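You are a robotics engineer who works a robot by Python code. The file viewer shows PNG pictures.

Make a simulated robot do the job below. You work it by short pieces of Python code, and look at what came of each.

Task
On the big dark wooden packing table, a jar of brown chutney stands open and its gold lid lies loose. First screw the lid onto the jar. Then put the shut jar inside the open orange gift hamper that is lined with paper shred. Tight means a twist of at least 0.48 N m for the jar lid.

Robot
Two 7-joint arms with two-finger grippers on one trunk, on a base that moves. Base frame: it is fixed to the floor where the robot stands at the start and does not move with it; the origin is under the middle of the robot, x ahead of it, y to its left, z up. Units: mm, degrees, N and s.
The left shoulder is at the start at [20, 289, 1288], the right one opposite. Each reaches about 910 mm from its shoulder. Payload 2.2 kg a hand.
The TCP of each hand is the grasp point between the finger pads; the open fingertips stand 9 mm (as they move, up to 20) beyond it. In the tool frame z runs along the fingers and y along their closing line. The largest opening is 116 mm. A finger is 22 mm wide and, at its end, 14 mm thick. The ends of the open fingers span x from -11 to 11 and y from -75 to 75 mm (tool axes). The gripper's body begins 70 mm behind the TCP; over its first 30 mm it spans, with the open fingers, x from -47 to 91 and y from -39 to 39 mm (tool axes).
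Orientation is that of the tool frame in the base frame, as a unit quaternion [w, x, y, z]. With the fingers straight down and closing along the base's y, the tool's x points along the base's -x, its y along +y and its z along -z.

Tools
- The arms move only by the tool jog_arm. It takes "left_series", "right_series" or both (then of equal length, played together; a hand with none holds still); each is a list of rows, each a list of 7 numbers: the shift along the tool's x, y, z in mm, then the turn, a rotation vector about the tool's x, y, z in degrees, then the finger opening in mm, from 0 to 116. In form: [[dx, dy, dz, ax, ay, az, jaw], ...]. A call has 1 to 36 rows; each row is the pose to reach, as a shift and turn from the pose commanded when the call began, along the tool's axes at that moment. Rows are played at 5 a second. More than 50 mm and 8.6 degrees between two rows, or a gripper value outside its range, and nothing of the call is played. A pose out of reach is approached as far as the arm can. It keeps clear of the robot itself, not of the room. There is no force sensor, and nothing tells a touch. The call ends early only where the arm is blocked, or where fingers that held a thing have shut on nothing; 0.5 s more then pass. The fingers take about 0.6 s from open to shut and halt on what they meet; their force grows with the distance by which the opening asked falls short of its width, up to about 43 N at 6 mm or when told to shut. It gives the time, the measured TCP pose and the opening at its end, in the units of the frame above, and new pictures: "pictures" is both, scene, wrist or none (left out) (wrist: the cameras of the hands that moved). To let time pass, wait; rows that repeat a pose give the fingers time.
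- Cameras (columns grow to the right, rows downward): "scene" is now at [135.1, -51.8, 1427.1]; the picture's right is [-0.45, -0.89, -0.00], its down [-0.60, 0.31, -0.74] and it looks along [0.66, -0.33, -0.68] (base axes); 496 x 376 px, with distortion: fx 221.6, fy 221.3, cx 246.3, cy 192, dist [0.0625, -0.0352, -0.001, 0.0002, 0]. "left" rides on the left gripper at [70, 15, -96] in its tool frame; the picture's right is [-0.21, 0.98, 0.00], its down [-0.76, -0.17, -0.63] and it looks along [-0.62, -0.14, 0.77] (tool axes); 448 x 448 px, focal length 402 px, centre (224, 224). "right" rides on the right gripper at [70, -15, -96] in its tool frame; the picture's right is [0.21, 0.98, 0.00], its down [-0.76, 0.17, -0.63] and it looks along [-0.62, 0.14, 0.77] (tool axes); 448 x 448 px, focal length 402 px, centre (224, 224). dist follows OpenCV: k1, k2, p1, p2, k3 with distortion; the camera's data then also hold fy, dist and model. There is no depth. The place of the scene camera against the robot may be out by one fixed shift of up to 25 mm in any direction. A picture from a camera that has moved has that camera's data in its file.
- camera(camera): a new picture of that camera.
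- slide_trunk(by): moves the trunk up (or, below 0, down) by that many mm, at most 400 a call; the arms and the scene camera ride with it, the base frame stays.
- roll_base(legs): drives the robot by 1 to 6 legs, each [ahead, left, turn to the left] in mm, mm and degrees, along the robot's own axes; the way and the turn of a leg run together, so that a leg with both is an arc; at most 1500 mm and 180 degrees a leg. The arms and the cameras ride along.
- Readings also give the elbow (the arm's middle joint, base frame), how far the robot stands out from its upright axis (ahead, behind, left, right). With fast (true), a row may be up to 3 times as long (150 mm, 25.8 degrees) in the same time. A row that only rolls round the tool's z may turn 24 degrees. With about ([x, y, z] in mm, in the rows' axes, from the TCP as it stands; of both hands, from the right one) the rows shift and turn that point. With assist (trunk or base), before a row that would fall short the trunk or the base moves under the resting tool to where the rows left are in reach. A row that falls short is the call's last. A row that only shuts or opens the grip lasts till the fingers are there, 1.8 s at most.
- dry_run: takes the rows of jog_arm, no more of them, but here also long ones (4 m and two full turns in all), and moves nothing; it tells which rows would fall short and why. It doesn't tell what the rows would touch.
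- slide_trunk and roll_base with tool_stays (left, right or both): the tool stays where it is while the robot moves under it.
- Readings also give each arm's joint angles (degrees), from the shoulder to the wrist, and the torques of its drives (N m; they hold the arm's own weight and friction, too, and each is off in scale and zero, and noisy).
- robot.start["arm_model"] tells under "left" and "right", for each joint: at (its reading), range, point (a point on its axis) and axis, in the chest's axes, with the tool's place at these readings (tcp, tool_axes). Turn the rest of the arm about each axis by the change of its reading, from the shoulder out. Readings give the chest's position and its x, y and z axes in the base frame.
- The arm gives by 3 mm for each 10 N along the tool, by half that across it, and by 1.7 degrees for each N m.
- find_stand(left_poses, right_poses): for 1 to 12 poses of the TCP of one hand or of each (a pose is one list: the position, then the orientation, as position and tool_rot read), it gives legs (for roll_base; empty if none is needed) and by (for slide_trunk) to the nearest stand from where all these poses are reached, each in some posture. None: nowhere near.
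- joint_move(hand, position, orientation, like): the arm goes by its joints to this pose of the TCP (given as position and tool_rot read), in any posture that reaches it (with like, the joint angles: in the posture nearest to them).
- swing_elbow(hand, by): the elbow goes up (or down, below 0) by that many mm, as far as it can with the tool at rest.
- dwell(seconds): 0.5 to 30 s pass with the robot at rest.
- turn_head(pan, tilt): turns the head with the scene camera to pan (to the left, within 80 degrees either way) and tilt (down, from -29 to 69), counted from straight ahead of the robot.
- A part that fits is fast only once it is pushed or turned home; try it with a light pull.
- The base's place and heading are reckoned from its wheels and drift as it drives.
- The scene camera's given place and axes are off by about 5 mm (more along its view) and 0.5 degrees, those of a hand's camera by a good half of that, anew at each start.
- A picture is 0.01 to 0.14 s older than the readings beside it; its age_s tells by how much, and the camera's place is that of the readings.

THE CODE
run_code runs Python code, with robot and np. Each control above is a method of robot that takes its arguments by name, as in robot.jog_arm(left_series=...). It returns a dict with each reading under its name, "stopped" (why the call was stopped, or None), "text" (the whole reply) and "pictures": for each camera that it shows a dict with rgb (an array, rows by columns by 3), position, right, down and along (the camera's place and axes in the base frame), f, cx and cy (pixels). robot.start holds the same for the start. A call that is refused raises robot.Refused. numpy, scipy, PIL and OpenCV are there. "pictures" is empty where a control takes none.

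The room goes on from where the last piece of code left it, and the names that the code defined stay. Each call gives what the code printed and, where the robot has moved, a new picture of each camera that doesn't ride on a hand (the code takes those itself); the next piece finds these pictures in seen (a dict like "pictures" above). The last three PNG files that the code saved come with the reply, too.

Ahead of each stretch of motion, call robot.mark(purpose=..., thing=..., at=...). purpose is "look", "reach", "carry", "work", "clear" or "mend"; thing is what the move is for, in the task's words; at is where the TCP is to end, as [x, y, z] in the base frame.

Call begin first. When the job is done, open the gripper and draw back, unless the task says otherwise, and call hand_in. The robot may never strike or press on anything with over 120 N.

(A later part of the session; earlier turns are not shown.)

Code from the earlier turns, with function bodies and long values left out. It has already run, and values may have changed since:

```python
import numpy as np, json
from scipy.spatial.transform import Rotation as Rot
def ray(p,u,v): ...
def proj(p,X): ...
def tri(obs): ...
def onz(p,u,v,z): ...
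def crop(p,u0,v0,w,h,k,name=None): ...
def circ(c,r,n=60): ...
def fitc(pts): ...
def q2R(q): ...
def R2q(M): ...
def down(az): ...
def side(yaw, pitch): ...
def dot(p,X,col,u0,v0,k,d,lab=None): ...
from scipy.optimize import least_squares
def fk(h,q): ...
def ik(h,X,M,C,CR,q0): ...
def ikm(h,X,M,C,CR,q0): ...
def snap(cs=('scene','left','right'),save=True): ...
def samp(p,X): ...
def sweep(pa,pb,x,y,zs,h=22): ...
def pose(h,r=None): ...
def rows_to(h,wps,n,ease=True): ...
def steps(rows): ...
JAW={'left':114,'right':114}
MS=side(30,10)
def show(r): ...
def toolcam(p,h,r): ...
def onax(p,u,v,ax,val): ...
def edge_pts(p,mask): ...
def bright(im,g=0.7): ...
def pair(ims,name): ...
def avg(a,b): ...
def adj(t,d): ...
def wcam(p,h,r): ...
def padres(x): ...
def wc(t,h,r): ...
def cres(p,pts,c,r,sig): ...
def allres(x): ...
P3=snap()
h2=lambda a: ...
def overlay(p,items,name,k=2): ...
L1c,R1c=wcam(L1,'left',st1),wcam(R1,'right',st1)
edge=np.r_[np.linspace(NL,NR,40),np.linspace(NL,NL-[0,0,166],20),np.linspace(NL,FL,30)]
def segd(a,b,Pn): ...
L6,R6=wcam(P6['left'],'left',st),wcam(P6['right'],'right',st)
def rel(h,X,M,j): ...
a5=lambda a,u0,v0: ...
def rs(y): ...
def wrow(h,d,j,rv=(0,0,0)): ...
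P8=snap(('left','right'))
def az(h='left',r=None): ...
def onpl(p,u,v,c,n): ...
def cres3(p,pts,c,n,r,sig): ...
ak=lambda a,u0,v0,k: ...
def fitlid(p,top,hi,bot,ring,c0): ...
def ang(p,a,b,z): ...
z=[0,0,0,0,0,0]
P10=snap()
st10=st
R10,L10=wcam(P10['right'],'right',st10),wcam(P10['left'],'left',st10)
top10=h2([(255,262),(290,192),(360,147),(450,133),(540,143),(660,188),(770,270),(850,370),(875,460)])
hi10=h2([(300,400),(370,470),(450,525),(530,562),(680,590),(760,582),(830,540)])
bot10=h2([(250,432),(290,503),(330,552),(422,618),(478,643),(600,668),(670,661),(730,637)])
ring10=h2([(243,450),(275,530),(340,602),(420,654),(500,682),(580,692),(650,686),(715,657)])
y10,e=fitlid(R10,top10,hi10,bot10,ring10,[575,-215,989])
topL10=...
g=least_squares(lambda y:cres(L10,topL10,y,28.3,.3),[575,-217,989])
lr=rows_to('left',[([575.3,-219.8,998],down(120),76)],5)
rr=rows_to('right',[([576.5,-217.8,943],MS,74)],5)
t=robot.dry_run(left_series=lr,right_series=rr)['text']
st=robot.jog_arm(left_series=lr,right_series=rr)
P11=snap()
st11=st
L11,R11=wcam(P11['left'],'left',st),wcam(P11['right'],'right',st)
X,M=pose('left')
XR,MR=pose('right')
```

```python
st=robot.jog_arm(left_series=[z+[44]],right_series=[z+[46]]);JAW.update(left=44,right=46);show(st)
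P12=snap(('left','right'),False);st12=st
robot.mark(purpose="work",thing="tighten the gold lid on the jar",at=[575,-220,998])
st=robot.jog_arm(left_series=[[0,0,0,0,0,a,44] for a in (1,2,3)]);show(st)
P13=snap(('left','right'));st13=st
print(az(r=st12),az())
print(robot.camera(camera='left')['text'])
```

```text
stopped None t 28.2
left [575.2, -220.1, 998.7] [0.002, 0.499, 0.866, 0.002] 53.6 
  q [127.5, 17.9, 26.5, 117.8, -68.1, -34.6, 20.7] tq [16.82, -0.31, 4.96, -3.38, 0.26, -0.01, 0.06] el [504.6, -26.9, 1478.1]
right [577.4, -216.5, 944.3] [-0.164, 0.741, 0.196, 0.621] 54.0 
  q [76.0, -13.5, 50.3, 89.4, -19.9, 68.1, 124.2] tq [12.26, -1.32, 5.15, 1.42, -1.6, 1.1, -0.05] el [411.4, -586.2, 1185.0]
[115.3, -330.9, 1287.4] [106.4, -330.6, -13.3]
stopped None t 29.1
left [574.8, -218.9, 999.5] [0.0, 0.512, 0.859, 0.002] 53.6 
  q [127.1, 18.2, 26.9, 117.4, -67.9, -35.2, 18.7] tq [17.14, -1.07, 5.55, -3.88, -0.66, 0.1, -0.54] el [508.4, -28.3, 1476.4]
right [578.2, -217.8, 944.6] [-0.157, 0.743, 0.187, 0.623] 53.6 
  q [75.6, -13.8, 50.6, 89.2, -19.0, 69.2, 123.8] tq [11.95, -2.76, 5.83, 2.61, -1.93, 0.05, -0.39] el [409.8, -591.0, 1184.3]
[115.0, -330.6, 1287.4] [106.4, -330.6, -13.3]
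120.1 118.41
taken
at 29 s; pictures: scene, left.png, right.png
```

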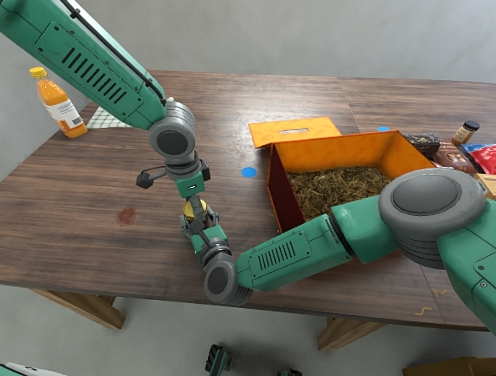

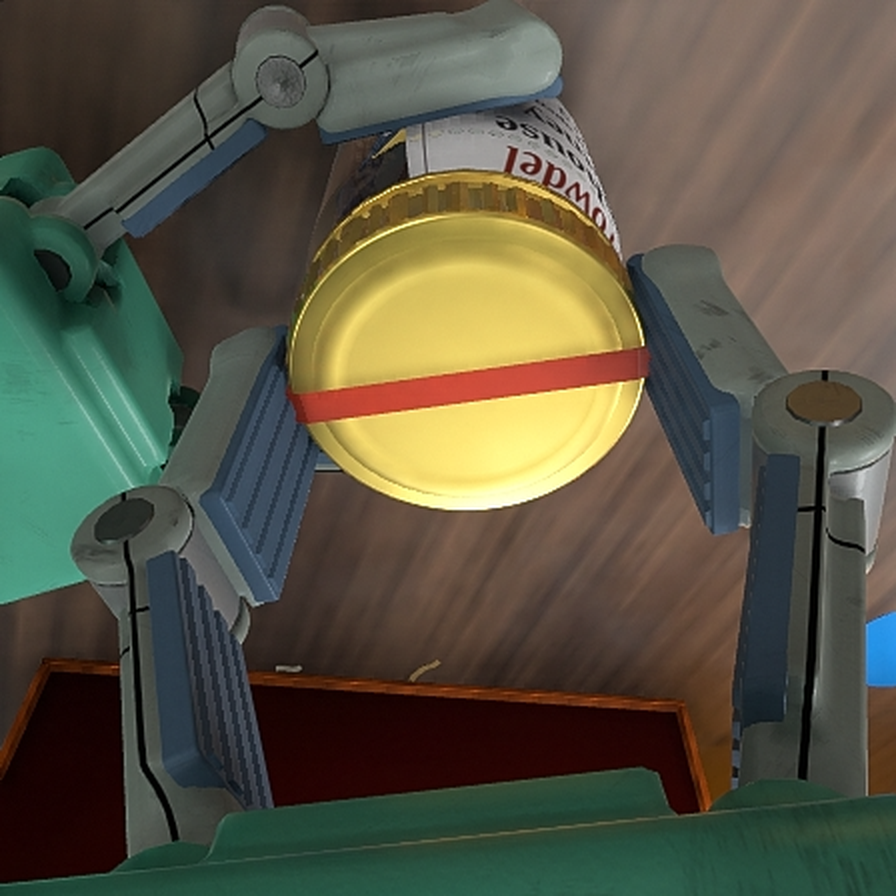

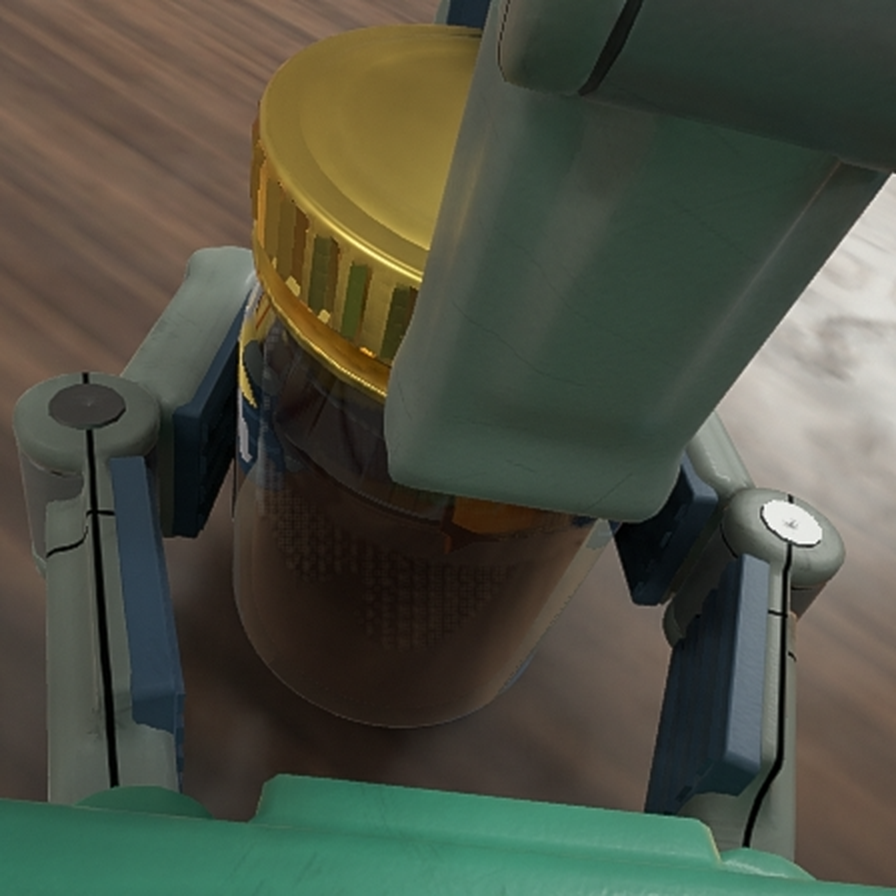

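```python
st=robot.jog_arm(left_series=[[0,0,0,0,0,a,44] for a in (.8,1.5)]);show(st)
P14=snap(('left','right'),False);st14=st
yaw=lambda r:round(float(np.degrees(np.arctan2(pose('right',r)[1][1,2],pose('right',r)[1][0,2]))),2)
print([az(r=r) for r in(st12,st13,st14)],[yaw(r) for r in(st12,st13,st14)])
pair([crop(p['left'],135,40,200,180,3) for p in(P12,P14)],'a.png')
pair([bright(crop(p['right'],100,50,130,200,4)) for p in(P8,P12,P14)],'b.png')
```

```text
stopped None t 29.7
left [574.4, -219.2, 999.5] [-0.001, 0.524, 0.852, 0.001] 53.6 
  q [127.1, 18.3, 27.0, 117.6, -68.3, -35.2, 17.4] tq [16.9, -0.99, 5.22, -2.63, -0.65, 0.01, -0.59] el [506.8, -26.2, 1477.7]
right [578.6, -217.7, 944.6] [-0.159, 0.742, 0.189, 0.623] 53.6 
  q [75.7, -13.8, 50.6, 89.1, -19.1, 69.1, 123.7] tq [11.47, -3.04, 5.44, 3.2, -2.04, -0.36, -0.28] el [409.8, -591.0, 1184.3]
[115.3, -330.9, 1287.5] [106.4, -330.7, -13.3]
[120.1, 118.41, 116.82] [29.61, 28.27, 28.61]
at 30 s; pictures: scene, a.png, b.png
```

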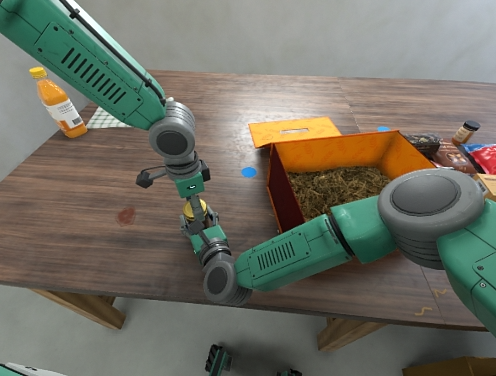

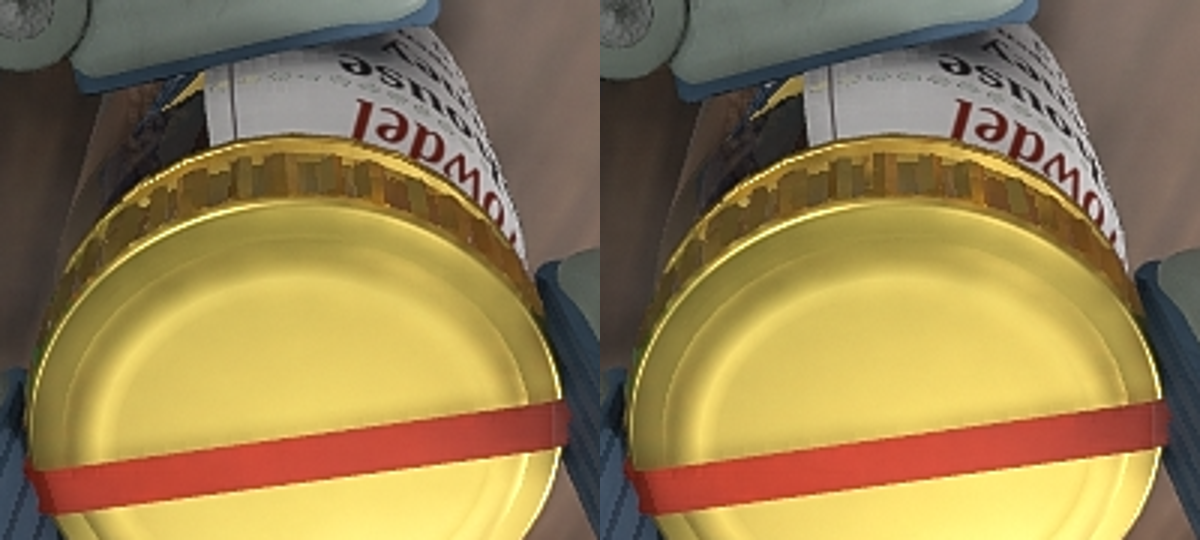

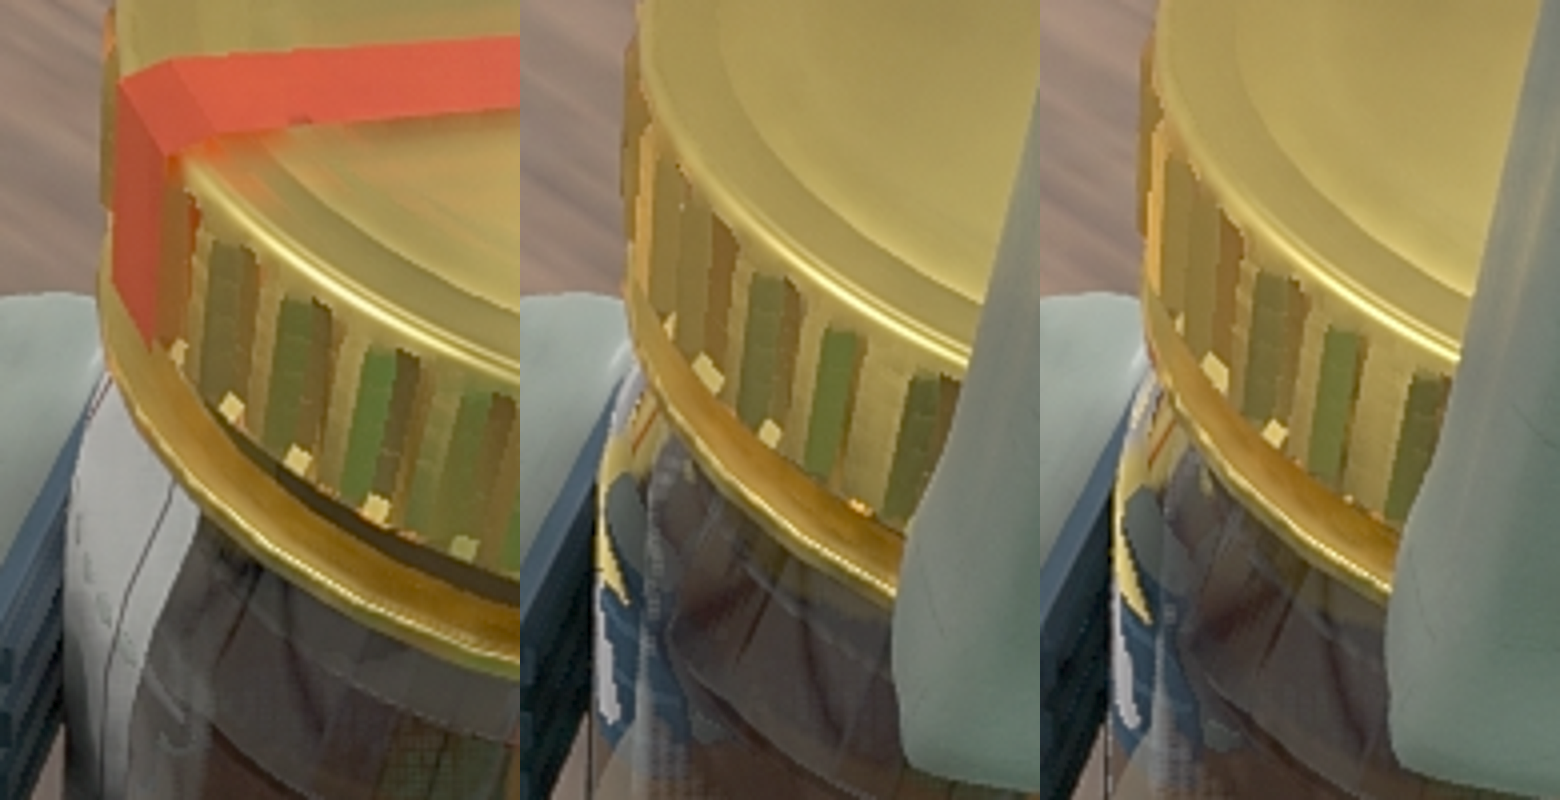

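```python
C=np.array(st['chest position']);CR=np.array(st['chest axes']).T
def jac(h,q,Pt):
    p0,m0,_=fk(h,q);Pc=CR.T@(Pt-C);loc=m0.T@(Pc-p0);J=[]
    for i in range(7):
        d=np.zeros(7);d[i]=.01;p,m,_=fk(h,q+d)
        J.append(np.r_[CR@(p+m@loc-Pc)/1000,CR@Rot.from_matrix(m@m0.T).as_rotvec()]/np.radians(.01))
    return np.array(J)
Wt=1/np.array([.6,.6,.4,.4,.12,.12,.06])
for h in('left','right'):
    k=h+'_joint torques';d=(np.array(st13[k])+st14[k])/2-(np.array(st11[k])+st12[k])/2
    J=jac(h,np.array(st[h+'_joint angles']),np.array([575,-219,980.]))
    print(h,np.linalg.lstsq(J*Wt[:,None],d*Wt,rcond=None)[0].round(2))
def oncyl(p,u,v,c,r):
    o,d=ray(p,u,v);a=d[:2]@d[:2];b=(o[:2]-c)@d[:2];cc=(o[:2]-c)@(o[:2]-c)-r*r
    t=(-b-np.sqrt(max(0,b*b-a*cc)))/a;Q=o+t*d;return np.degrees(np.arctan2(*(Q[:2]-c)[::-1])).round(),Q[2].round()
print('label edge',oncyl(R6,280/2,450/2,np.array([598.6,-217.4]),29.5),oncyl(L11,412/2,130/2,np.array([575,-220.]),29.5))
# hamper now
S11=P11['scene'];S3=P3['scene']
dFL=onz(S11,542/2,287/2,1064)-onz(S3,546/2,297/2,1064);dFR=onz(S11,795/2,260/2,1064)-onz(S3,797/2,264/2,1064);print('hamper shift',dFL.round(),dFR.round())
print('FL bottom now',onz(L11,672/2,705/2,898).round(),'NL bottom now',onz(L11,33/2,653/2,898).round())
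for x in (590,620,650,680):
    print(x,[sweep(L1c,R1c,x,y,np.arange(900,990)) for y in (-520,-550,-580,-610,-640)])
edge2=edge+[17,4,0]
rr=rows_to('right',[([520,-248,965],MS,90),([455,-290,1030],side(30,15),90)],7)
q=np.array(st['right_joint angles']);X0,M0=pose('right')
for row in [[0]*7]+rr:
    q,e,el=ik('right',X0+M0@row[:3],M0@Rot.from_rotvec(np.radians(row[3:6])).as_matrix(),C,CR,q)
    pts=(CR@fk('right',q)[2].T).T+C;ax=pts[5]-pts[1];ax/=np.linalg.norm(ax);o=[]
    for a in (-10,0,10,20):
        pp=Rot.from_rotvec(ax*np.radians(a)).apply(pts-pts[1])+pts[1];o.append((round(segd(pp[4],pp[5],edge2)),round(segd(pp[3],pp[4],edge2))))
    print(el.round(),o)
print(robot.dry_run(right_series=rr)['text'])
for tgt in([630,-575],[620,-560],[635,-595]):
  for a in(120,100):
    rows=[rel('left',[575,-219,1100],down(117),44),rel('left',[590,-350,1200],down(a),44),rel('left',tgt+[1200],down(a),44),rel('left',tgt+[1040],down(a),44)]
    print(tgt,a,robot.dry_run(left_series=rows)['text'])
```

```text
left [-0.76 -1.16 -1.69  0.18 -0.86 -0.58]
right [-0.99  0.21  2.64 -0.58  0.81  1.09]
label edge (np.float64(164.0), np.float64(956.0)) (np.float64(127.0), np.float64(956.0))
hamper shift [20.  4.  0.] [ 8. -0.  0.]
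FL bottom now [ 732. -412.  898.] NL bottom now [ 472. -457.  898.]
590 [(952, 0.31), (922, 0.27), (956, 0.32), (948, 0.48), (954, 0.48)]
620 [(955, 0.35), (971, 0.31), (944, 0.25), (948, 0.39), (950, 0.48)]
650 [(956, 0.32), (967, 0.36), (954, 0.22), (948, 0.36), (953, 0.43)]
680 [(961, 0.33), (959, 0.34), (958, 0.19), (921, 0.24), (953, 0.4)]
[ 414. -585. 1183.] [(66, 85), (58, 73), (61, 69), (70, 78)]
[ 415. -591. 1185.] [(69, 88), (62, 76), (66, 74), (76, 82)]
[ 417. -602. 1189.] [(77, 96), (73, 85), (78, 83), (88, 92)]
[ 419. -615. 1196.] [(91, 108), (89, 97), (93, 95), (104, 104)]
[ 422. -627. 1207.] [(109, 125), (106, 112), (107, 108), (115, 115)]
[ 424. -639. 1222.] [(130, 145), (126, 130), (123, 123), (126, 126)]
[ 425. -647. 1235.] [(149, 163), (142, 146), (135, 135), (135, 135)]
[ 426. -651. 1241.] [(158, 172), (150, 153), (141, 141), (139, 139)]
every row is in reach
[630, -575] 120 every row is in reach
[630, -575] 100 every row is in reach
[620, -560] 120 every row is in reach
[620, -560] 100 every row is in reach
[635, -595] 120 left hand would fall short: row 3, 4 (row 3: joint 2 at its end (1 is at the shoulder); short by 13.0 mm and 0.0 degrees; no clear posture reaches the last pose from here; it does with the base 100.0 mm ahead and 0.0 to the left; it does with the tool turned by [-13.0, -7.0, 0.0] degrees about the base axes; with assist the robot looks for a place from which the rows are in reach)
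[635, -595] 100 left hand would fall short: row 3, 4 (row 3: the arm would meet the robot's body; short by 25.0 mm and 0.0 degrees; no clear posture reaches the last pose from here; it does with the base 100.0 mm ahead and 0.0 to the left; it does with the tool turned by [-9.0, -12.0, 0.0] degrees about the base axes; with assist the robot looks for a place from which the rows are in reach)
at 30 s; pictures: scene
```

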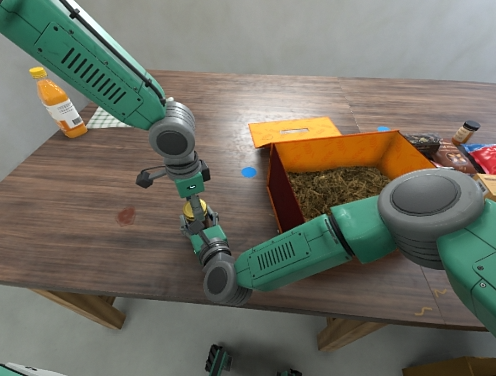

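```python
JAW['right']=86
rr=[z+[86]]+rows_to('right',[([520,-248,965],MS,90),([455,-290,1030],side(30,15),90)],7)
print(steps(rr))
robot.mark(purpose="clear",thing="chutney jar (right hand)",at=[455,-290,1030])
st=robot.jog_arm(right_series=rr);JAW['right']=90;show(st);st15=st
if not st['stopped']:
    robot.mark(purpose="carry",thing="shut chutney jar",at=[625,-565,1051])
    st=robot.jog_arm(left_series=[wrow('left',[0,0,d],44) for d in(4,12,20)]);show(st)
P16=snap();st16=st
```

```text
(np.float64(33.0), np.float64(1.6))
stopped None t 32.4
left [574.5, -219.2, 999.6] [0.0, 0.536, 0.845, 0.0] 53.6 
  q [126.9, 18.8, 27.1, 117.5, -68.6, -35.3, 15.8] tq [17.64, -0.19, 3.25, -2.82, 0.0, -0.38, 0.1] el [505.9, -25.1, 1476.7]
right [454.7, -292.5, 1031.2] [-0.163, 0.764, 0.216, 0.585] 88.8 
  q [86.0, -3.0, 53.3, 126.8, -12.5, 85.8, 115.2] tq [10.95, -0.11, 5.45, 3.09, -1.85, 0.94, -0.03] el [423.2, -659.8, 1248.5]
[113.7, -333.3, 1288.3] [106.4, -330.6, -13.3]
stopped None t 33.3
left [575.0, -219.1, 1018.6] [-0.001, 0.534, 0.845, 0.0] 53.6 
  q [129.4, 19.8, 28.1, 118.4, -66.3, -37.4, 14.2] tq [19.11, -1.49, 5.33, -4.07, 0.0, -0.04, 0.09] el [502.0, -16.9, 1486.0]
right [455.0, -292.2, 1030.9] [-0.163, 0.764, 0.216, 0.585] 88.8 
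  q [86.0, -3.0, 53.2, 126.8, -12.6, 85.9, 115.2] tq [11.21, 0.46, 5.24, 3.29, -1.73, 0.77, -0.03] el [423.2, -659.8, 1248.5]
[114.7, -332.3, 1288.3] [106.4, -330.6, -13.3]
at 33 s; pictures: scene, scene.png, left.png, right.png
```

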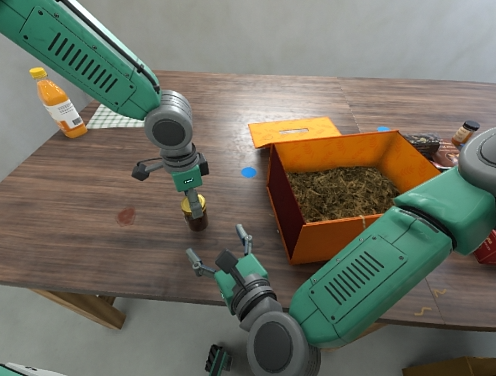

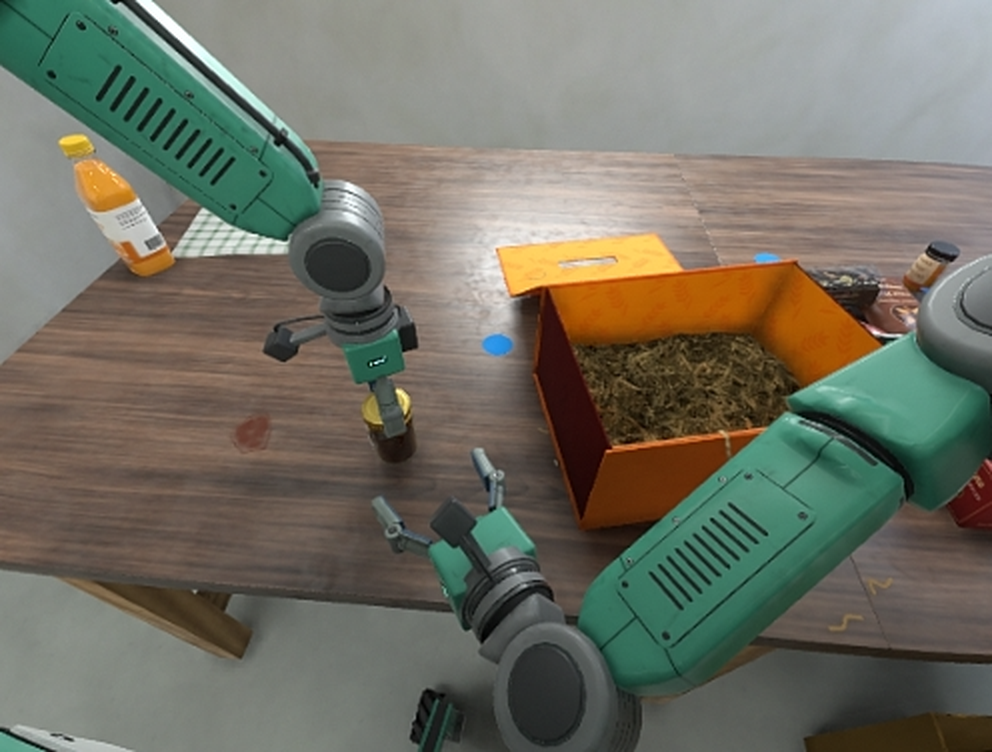

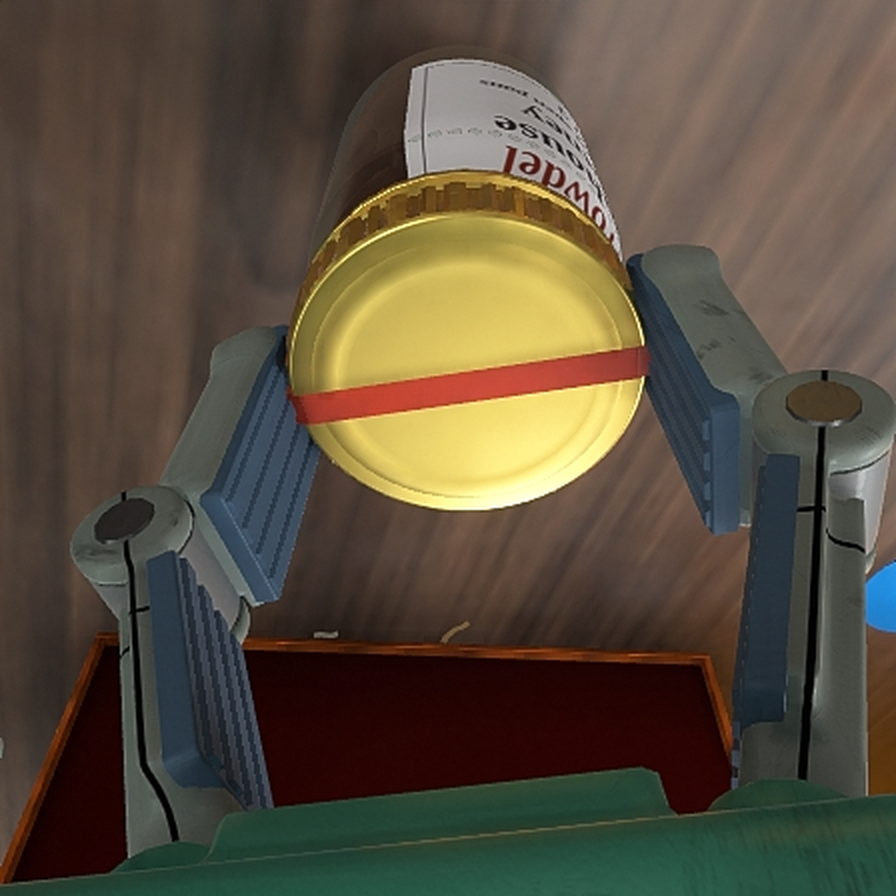

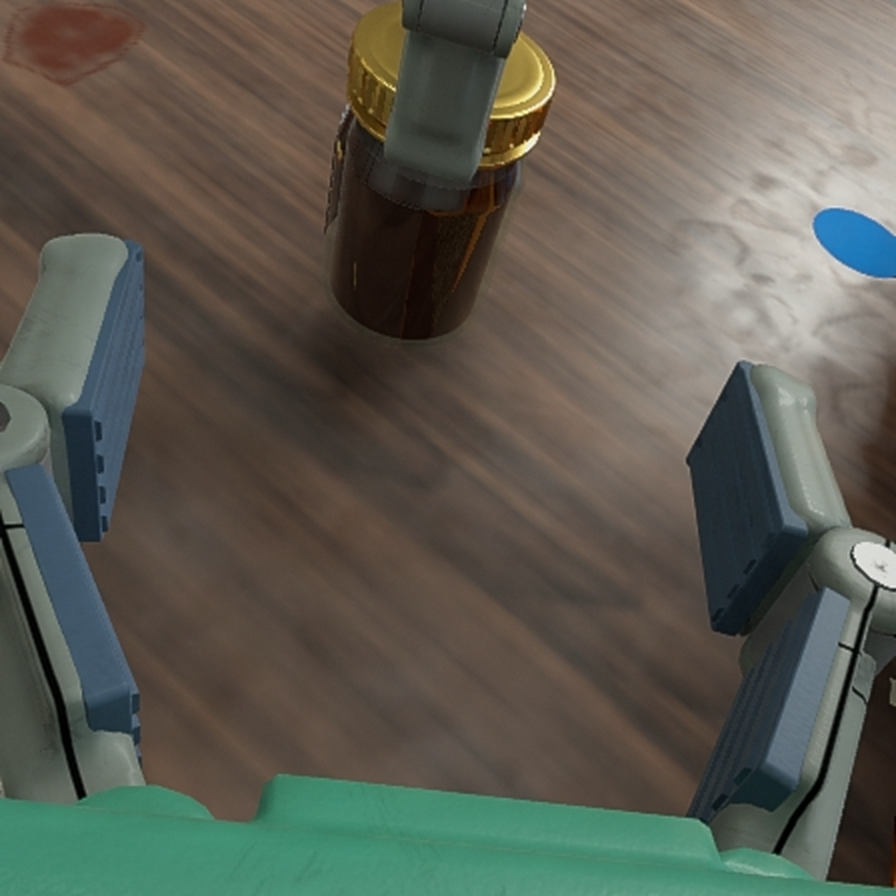

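```python
rows=rows_to('left',[([585,-250,1130],down(115),44),([602,-360,1203],down(112),44),([616,-490,1203],down(110),44),([622,-560,1160],down(110),44)],15)
print(steps(rows));X0,M0=pose('left');print(np.array([X0+M0@r[:3] for r in rows]).round())
t=robot.dry_run(left_series=rows+[rel('left',[622,-560,1020],down(110),44)])['text'];print(t)
if t.startswith('every'):
    st=robot.jog_arm(left_series=rows);show(st)
    P17=snap(('scene','left'));st17=st
```

```text
(np.float64(38.8), np.float64(0.8))
[[ 576. -220. 1033.]
 [ 578. -224. 1061.]
 [ 581. -234. 1095.]
 [ 584. -247. 1125.]
 [ 588. -265. 1150.]
 [ 593. -293. 1176.]
 [ 598. -326. 1195.]
 [ 602. -360. 1203.]
 [ 606. -393. 1203.]
 [ 610. -429. 1203.]
 [ 614. -465. 1203.]
 [ 617. -498. 1202.]
 [ 619. -528. 1187.]
 [ 621. -550. 1169.]
 [ 622. -560. 1160.]]
every row is in reach
stopped None t 37.5
left [623.4, -560.1, 1158.5] [-0.001, 0.573, 0.82, 0.001] 53.4 
  q [117.1, -18.5, 51.6, 50.1, -39.1, -76.4, -3.7] tq [22.38, 7.33, 4.55, -8.77, 0.16, -0.2, 0.02] el [463.4, -266.3, 1426.7]
right [454.0, -293.7, 1030.3] [-0.164, 0.764, 0.217, 0.585] 88.8 
  q [86.0, -3.1, 53.3, 126.8, -12.5, 86.0, 115.2] tq [11.31, 0.37, 5.26, 3.48, -1.71, 0.78, -0.01] el [421.3, -657.3, 1247.0]
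[115.0, -335.0, 1287.9] [106.4, -330.6, -13.3]
at 37 s; pictures: scene, scene.png, left.png
```

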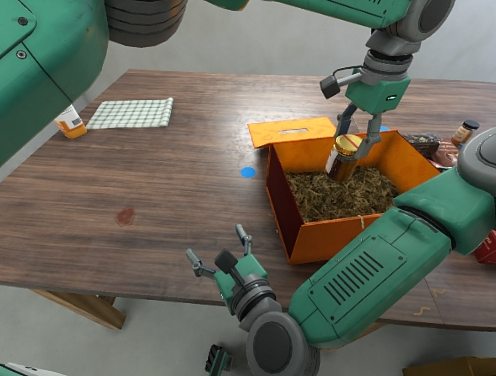

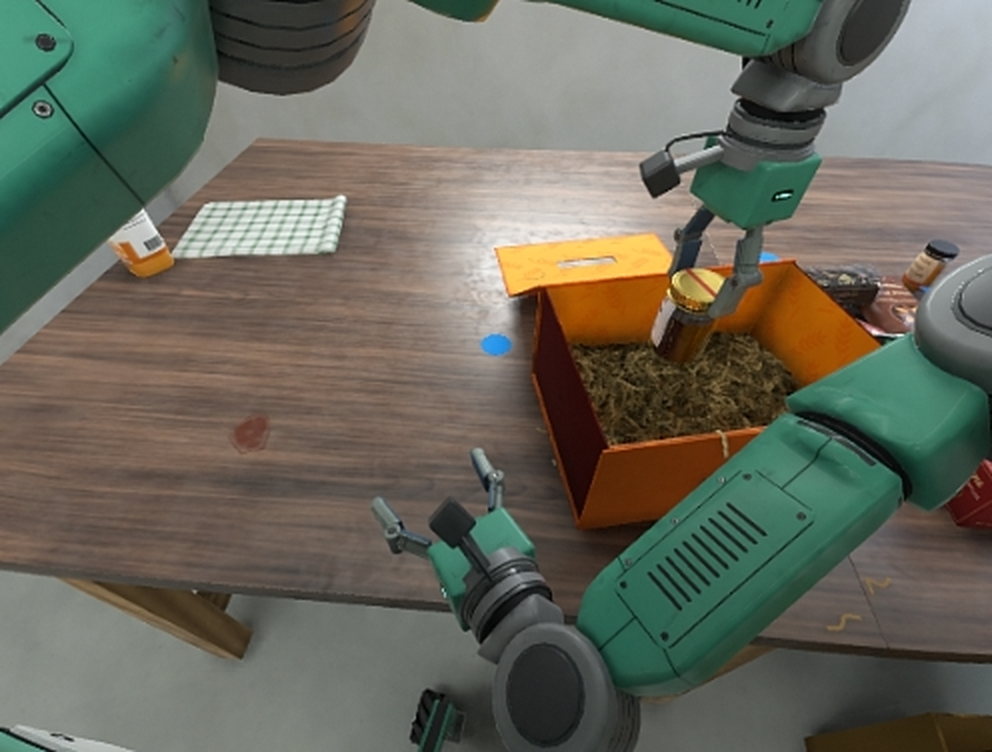

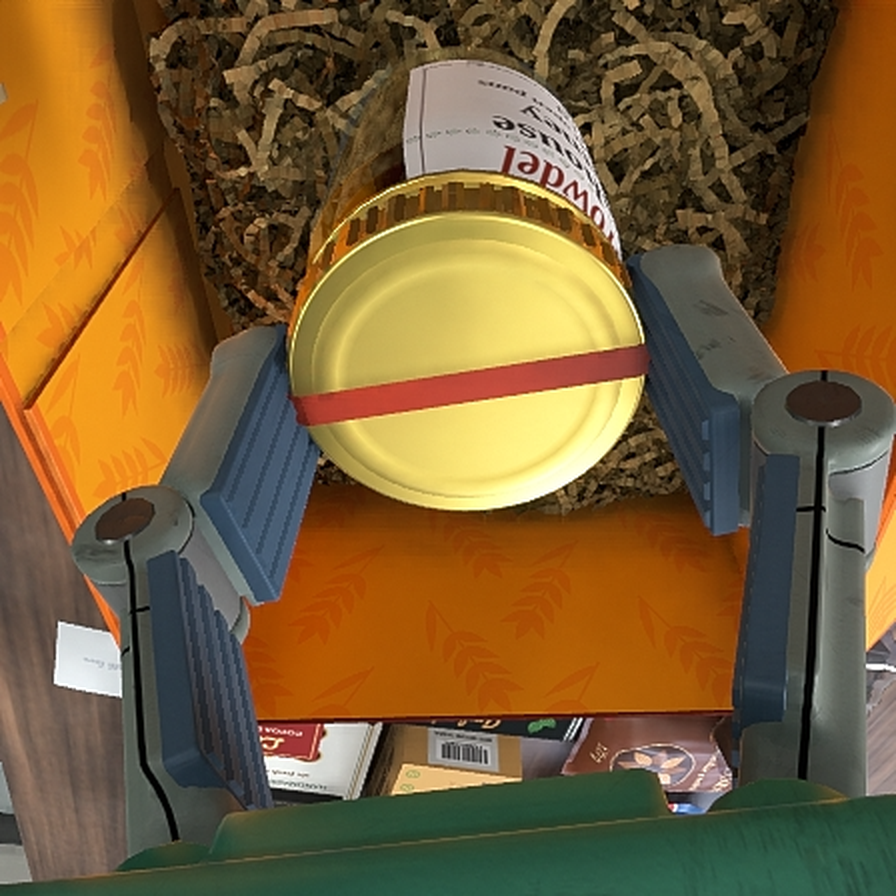

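```python
st=robot.jog_arm(left_series=[wrow('left',[0,0,-d],44) for d in(12,36,60,78,86)]);show(st)
P18=snap(('scene','left'));st18=st
L17,L18=wcam(P17['left'],'left',st17),wcam(P18['left'],'left',st18)
for x,y in [(560,-560),(560,-590),(555,-620),(570,-550),(680,-520),(690,-550),(700,-580),(660,-520),(700,-610)]:
    print(x,y,sweep(L17,L18,x,y,np.arange(915,985),h=12),(2*proj(L18,[x,y,950])).round(),(2*proj(L17,[x,y,950])).round())
```

```text
stopped None t 38.8
left [624.4, -560.0, 1073.5] [-0.001, 0.573, 0.82, 0.001] 53.4 
  q [109.8, -18.9, 48.6, 52.5, -43.2, -68.7, -1.7] tq [23.38, 6.39, 5.08, -7.21, 0.1, -0.09, 0.07] el [479.6, -267.9, 1383.6]
right [454.0, -293.8, 1030.0] [-0.165, 0.764, 0.216, 0.585] 88.8 
  q [85.9, -3.1, 53.2, 126.7, -12.6, 86.0, 115.2] tq [11.63, 0.18, 5.28, 3.44, -1.81, 0.77, -0.08] el [421.3, -657.3, 1247.0]
[115.0, -335.2, 1288.4] [106.4, -330.7, -13.3]
560 -560 (965, 0.61) [[216. 106.]] [[273.  31.]]
560 -590 (959, 0.77) [[221. 215.]] [[274. 121.]]
555 -620 (957, 0.51) [[209. 305.]] [[261. 197.]]
570 -550 (958, 0.37) [[254.  71.]] [[303.   3.]]
680 -520 (969, 0.2) [[708.   4.]] [[645. -49.]]
690 -550 (970, 0.9) [[706. 134.]] [[648.  54.]]
700 -580 (967, 0.38) [[705. 242.]] [[651. 144.]]
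660 -520 (983, 0.1) [[628.  -8.]] [[585. -59.]]
700 -610 (929, 0.24) [[673. 331.]] [[629. 220.]]
at 39 s; pictures: scene, scene.png, left.png
```

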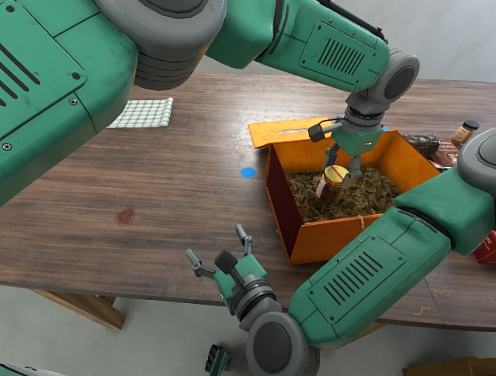

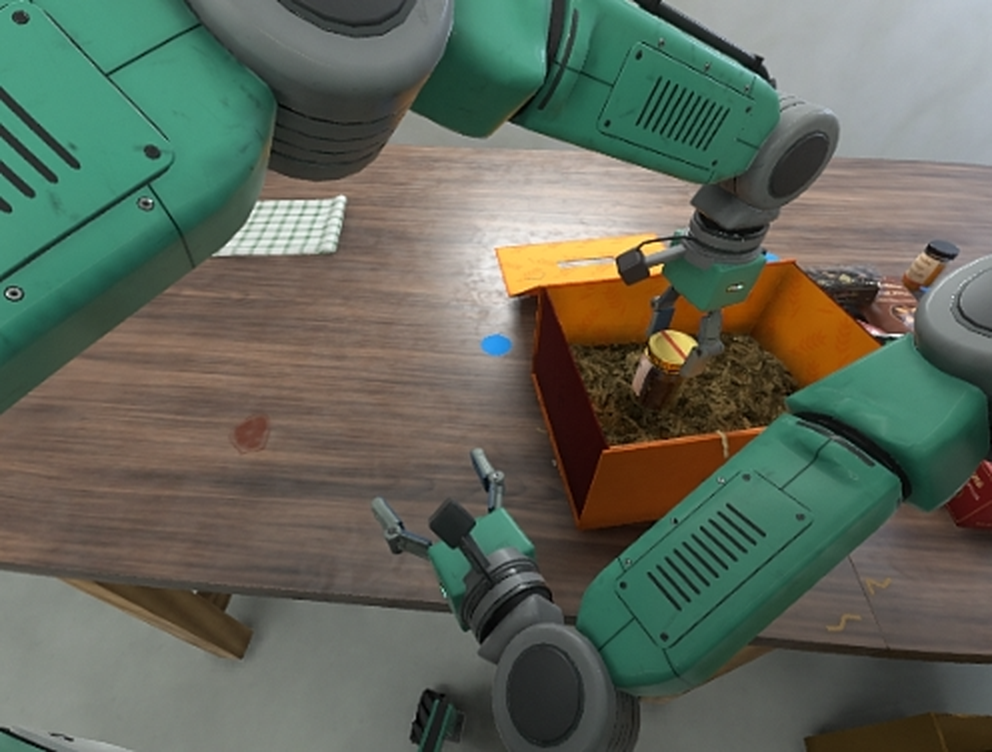

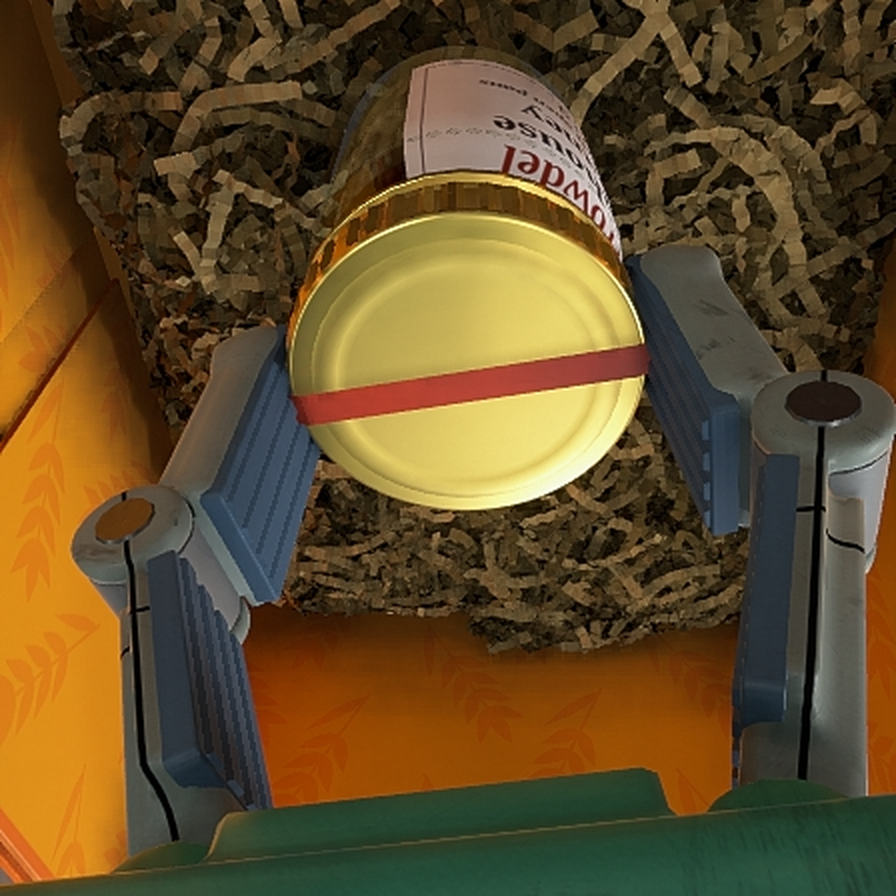

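```python
base=[np.array(st18['left_joint torques'])];z0=st18['left_position'][2];tot=0
def fup(r):
    J=jac('left',np.array(r['left_joint angles']),np.array(r['left_position']))[:,2]
    d=np.array(r['left_joint torques'])-np.mean(base,0);return -float(J@d/(J@J))
for i in range(9):
    st=robot.jog_arm(left_series=[[0,0,5,0,0,0,44]]);tot+=5
    F=fup(st);print(tot,st['left_position'],'lag',round(st['left_position'][2]-(z0-tot),1),'F',round(F,1),st['left_joint torques'],st['left_grip_width'],st['stopped'],st['t'])
    if F>3.0 or st['stopped']:break
P19=snap(('scene','left'));st19=st
```

```text
5 [624.2, -560.5, 1067.4] lag -1.1 F -0.8 [24.05, 5.18, 5.22, -7.51, -0.06, -0.07, 0.13] 53.4 None 39.4
10 [623.8, -560.1, 1062.5] lag -1.0 F 0.0 [23.57, 5.29, 5.08, -7.36, 0.07, -0.01, 0.13] 53.4 None 39.9
15 [623.8, -560.3, 1057.9] lag -0.6 F 0.2 [23.42, 4.89, 4.87, -7.69, 0.03, -0.03, 0.09] 53.4 None 40.5
20 [622.1, -560.1, 1052.6] lag -0.9 F -0.9 [24.08, 5.22, 5.18, -7.68, 0.06, -0.1, 0.1] 53.4 None 41.1
25 [622.4, -559.8, 1046.9] lag -1.6 F 0.9 [23.09, 4.24, 5.0, -7.48, 0.17, -0.11, 0.03] 53.4 None 41.6
30 [622.2, -559.7, 1041.7] lag -1.8 F 1.0 [23.07, 5.11, 4.82, -7.16, 0.02, -0.03, 0.11] 53.4 None 42.3
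35 [623.0, -561.1, 1038.2] lag -0.3 F 2.6 [22.32, 4.51, 4.45, -6.76, 0.0, -0.01, 0.06] 53.4 None 42.7
40 [623.0, -559.2, 1033.9] lag 0.4 F 3.3 [21.91, 4.06, 4.27, -6.81, -0.02, 0.0, 0.12] 53.4 None 43.2
at 43 s; pictures: scene, scene.png, left.png
```

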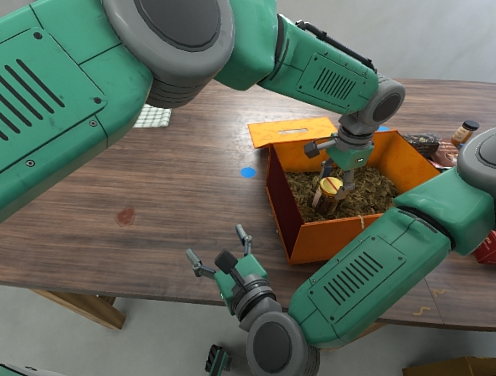

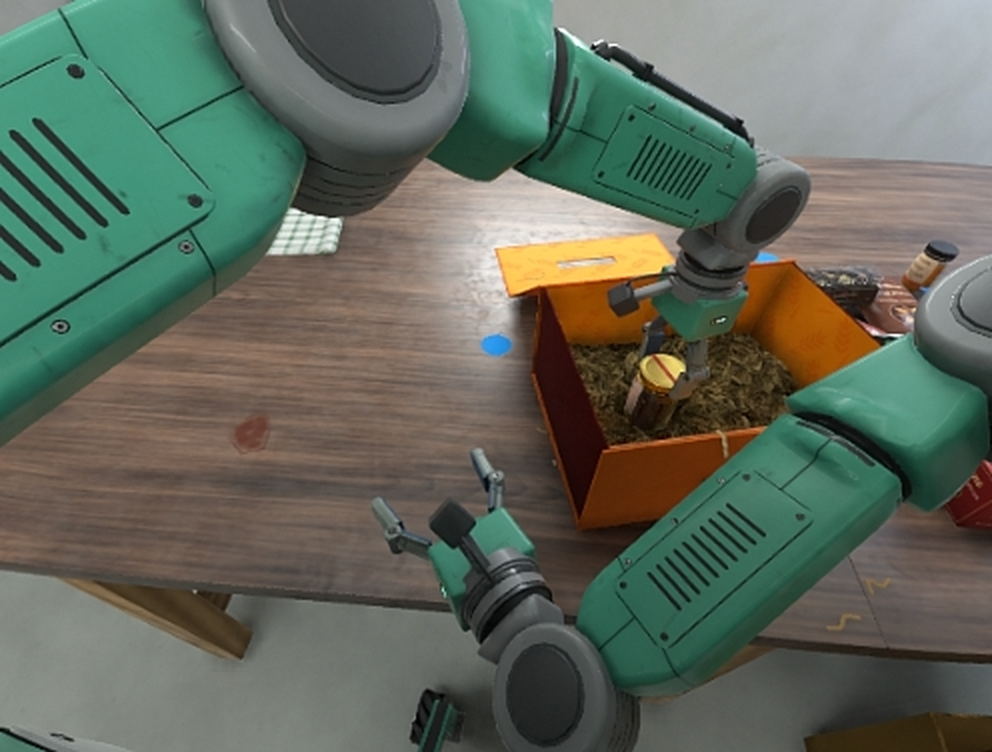

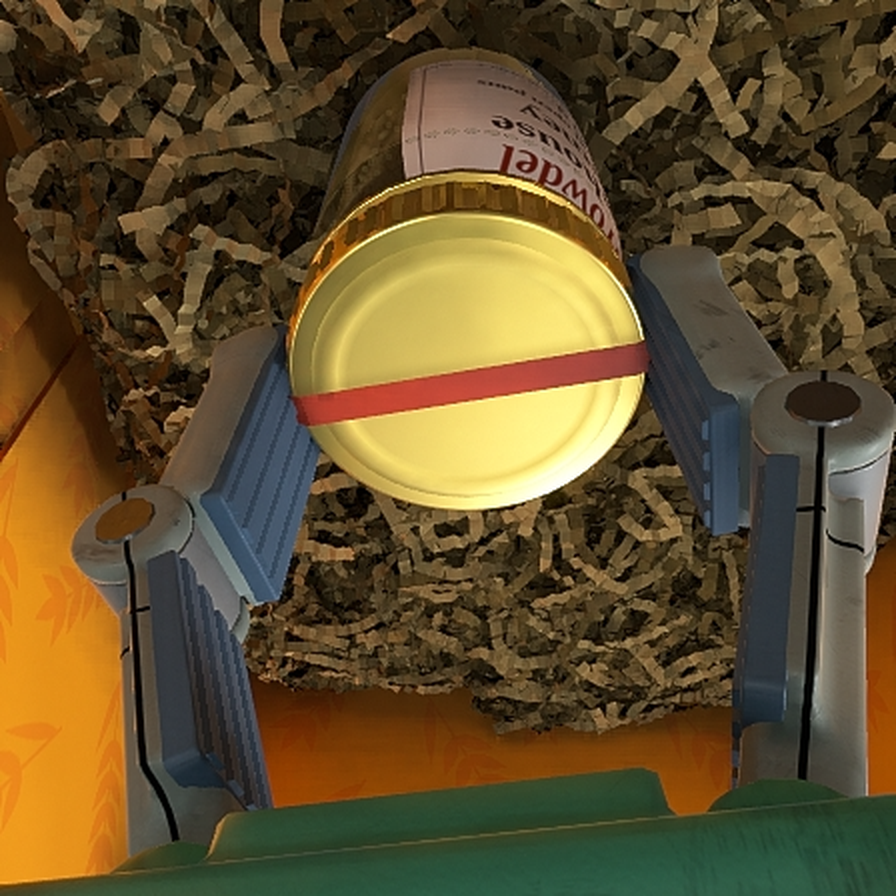

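```python
robot.mark(purpose="clear",thing="shut chutney jar in the hamper",at=[595,-480,1200])
st=robot.jog_arm(left_series=[z+[54],z+[62],z+[72],z+[82]]);JAW['left']=82;show(st)
P20=snap(('scene','left'));st20=st
```

```text
stopped None t 45.2
left [622.8, -559.0, 1031.2] [-0.002, 0.573, 0.82, 0.002] 80.4 
  q [106.1, -20.1, 46.1, 51.5, -43.8, -65.7, -1.7] tq [21.18, 4.26, 4.16, -6.31, 0.04, -0.13, 0.1] el [480.3, -275.4, 1360.6]
right [454.0, -293.7, 1030.0] [-0.164, 0.764, 0.217, 0.585] 88.8 
  q [85.9, -3.1, 53.2, 126.7, -12.6, 85.9, 115.2] tq [11.24, 0.08, 5.36, 3.2, -1.72, 0.79, -0.04] el [421.3, -657.3, 1247.0]
[114.1, -336.8, 1288.4] [106.4, -330.6, -13.3]
at 45 s; pictures: scene, scene.png, left.png
```

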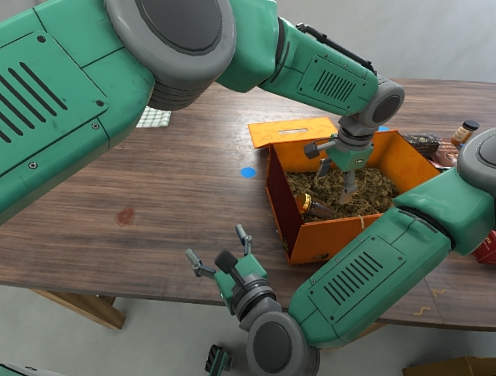

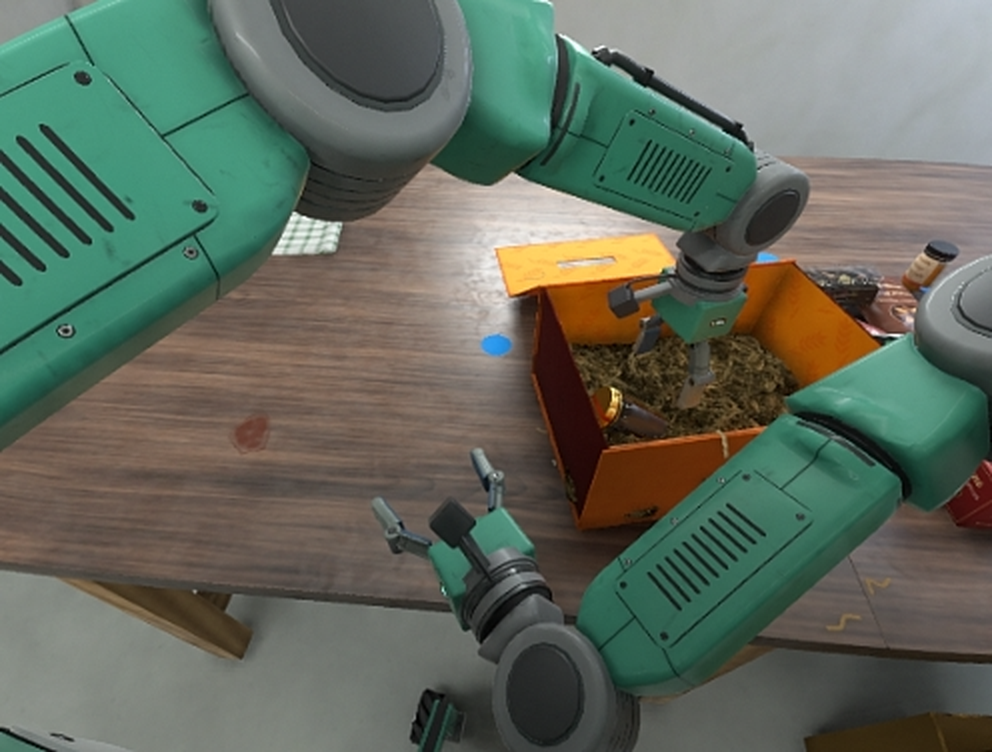

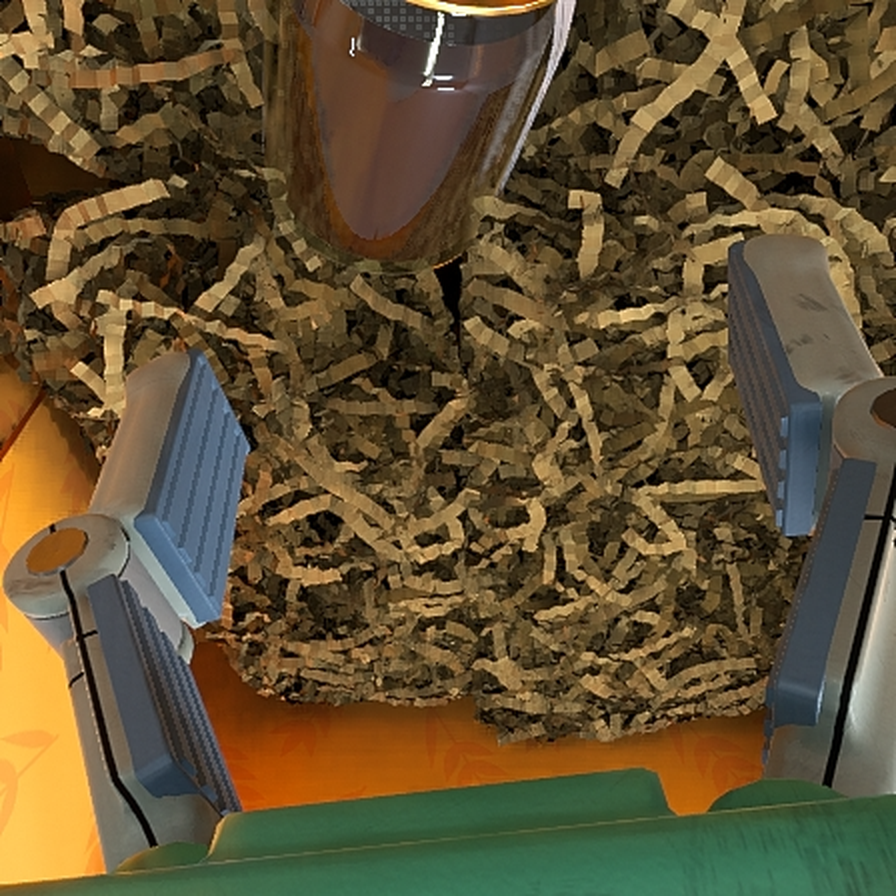

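```python
P21=snap(('scene','left'),False)
pair([bright(crop(P19['scene'],265,160,90,110,7)),bright(crop(P21['scene'],265,160,90,110,7))],'a.png')
print(np.abs(P21['left']['rgb'].astype(float)-P20['left']['rgb']).mean())
bright(crop(P21['left'],100,0,220,160,4)).save('b.png')
```

```text
0.8947006536989796
at 45 s; pictures: a.png, b.png
```

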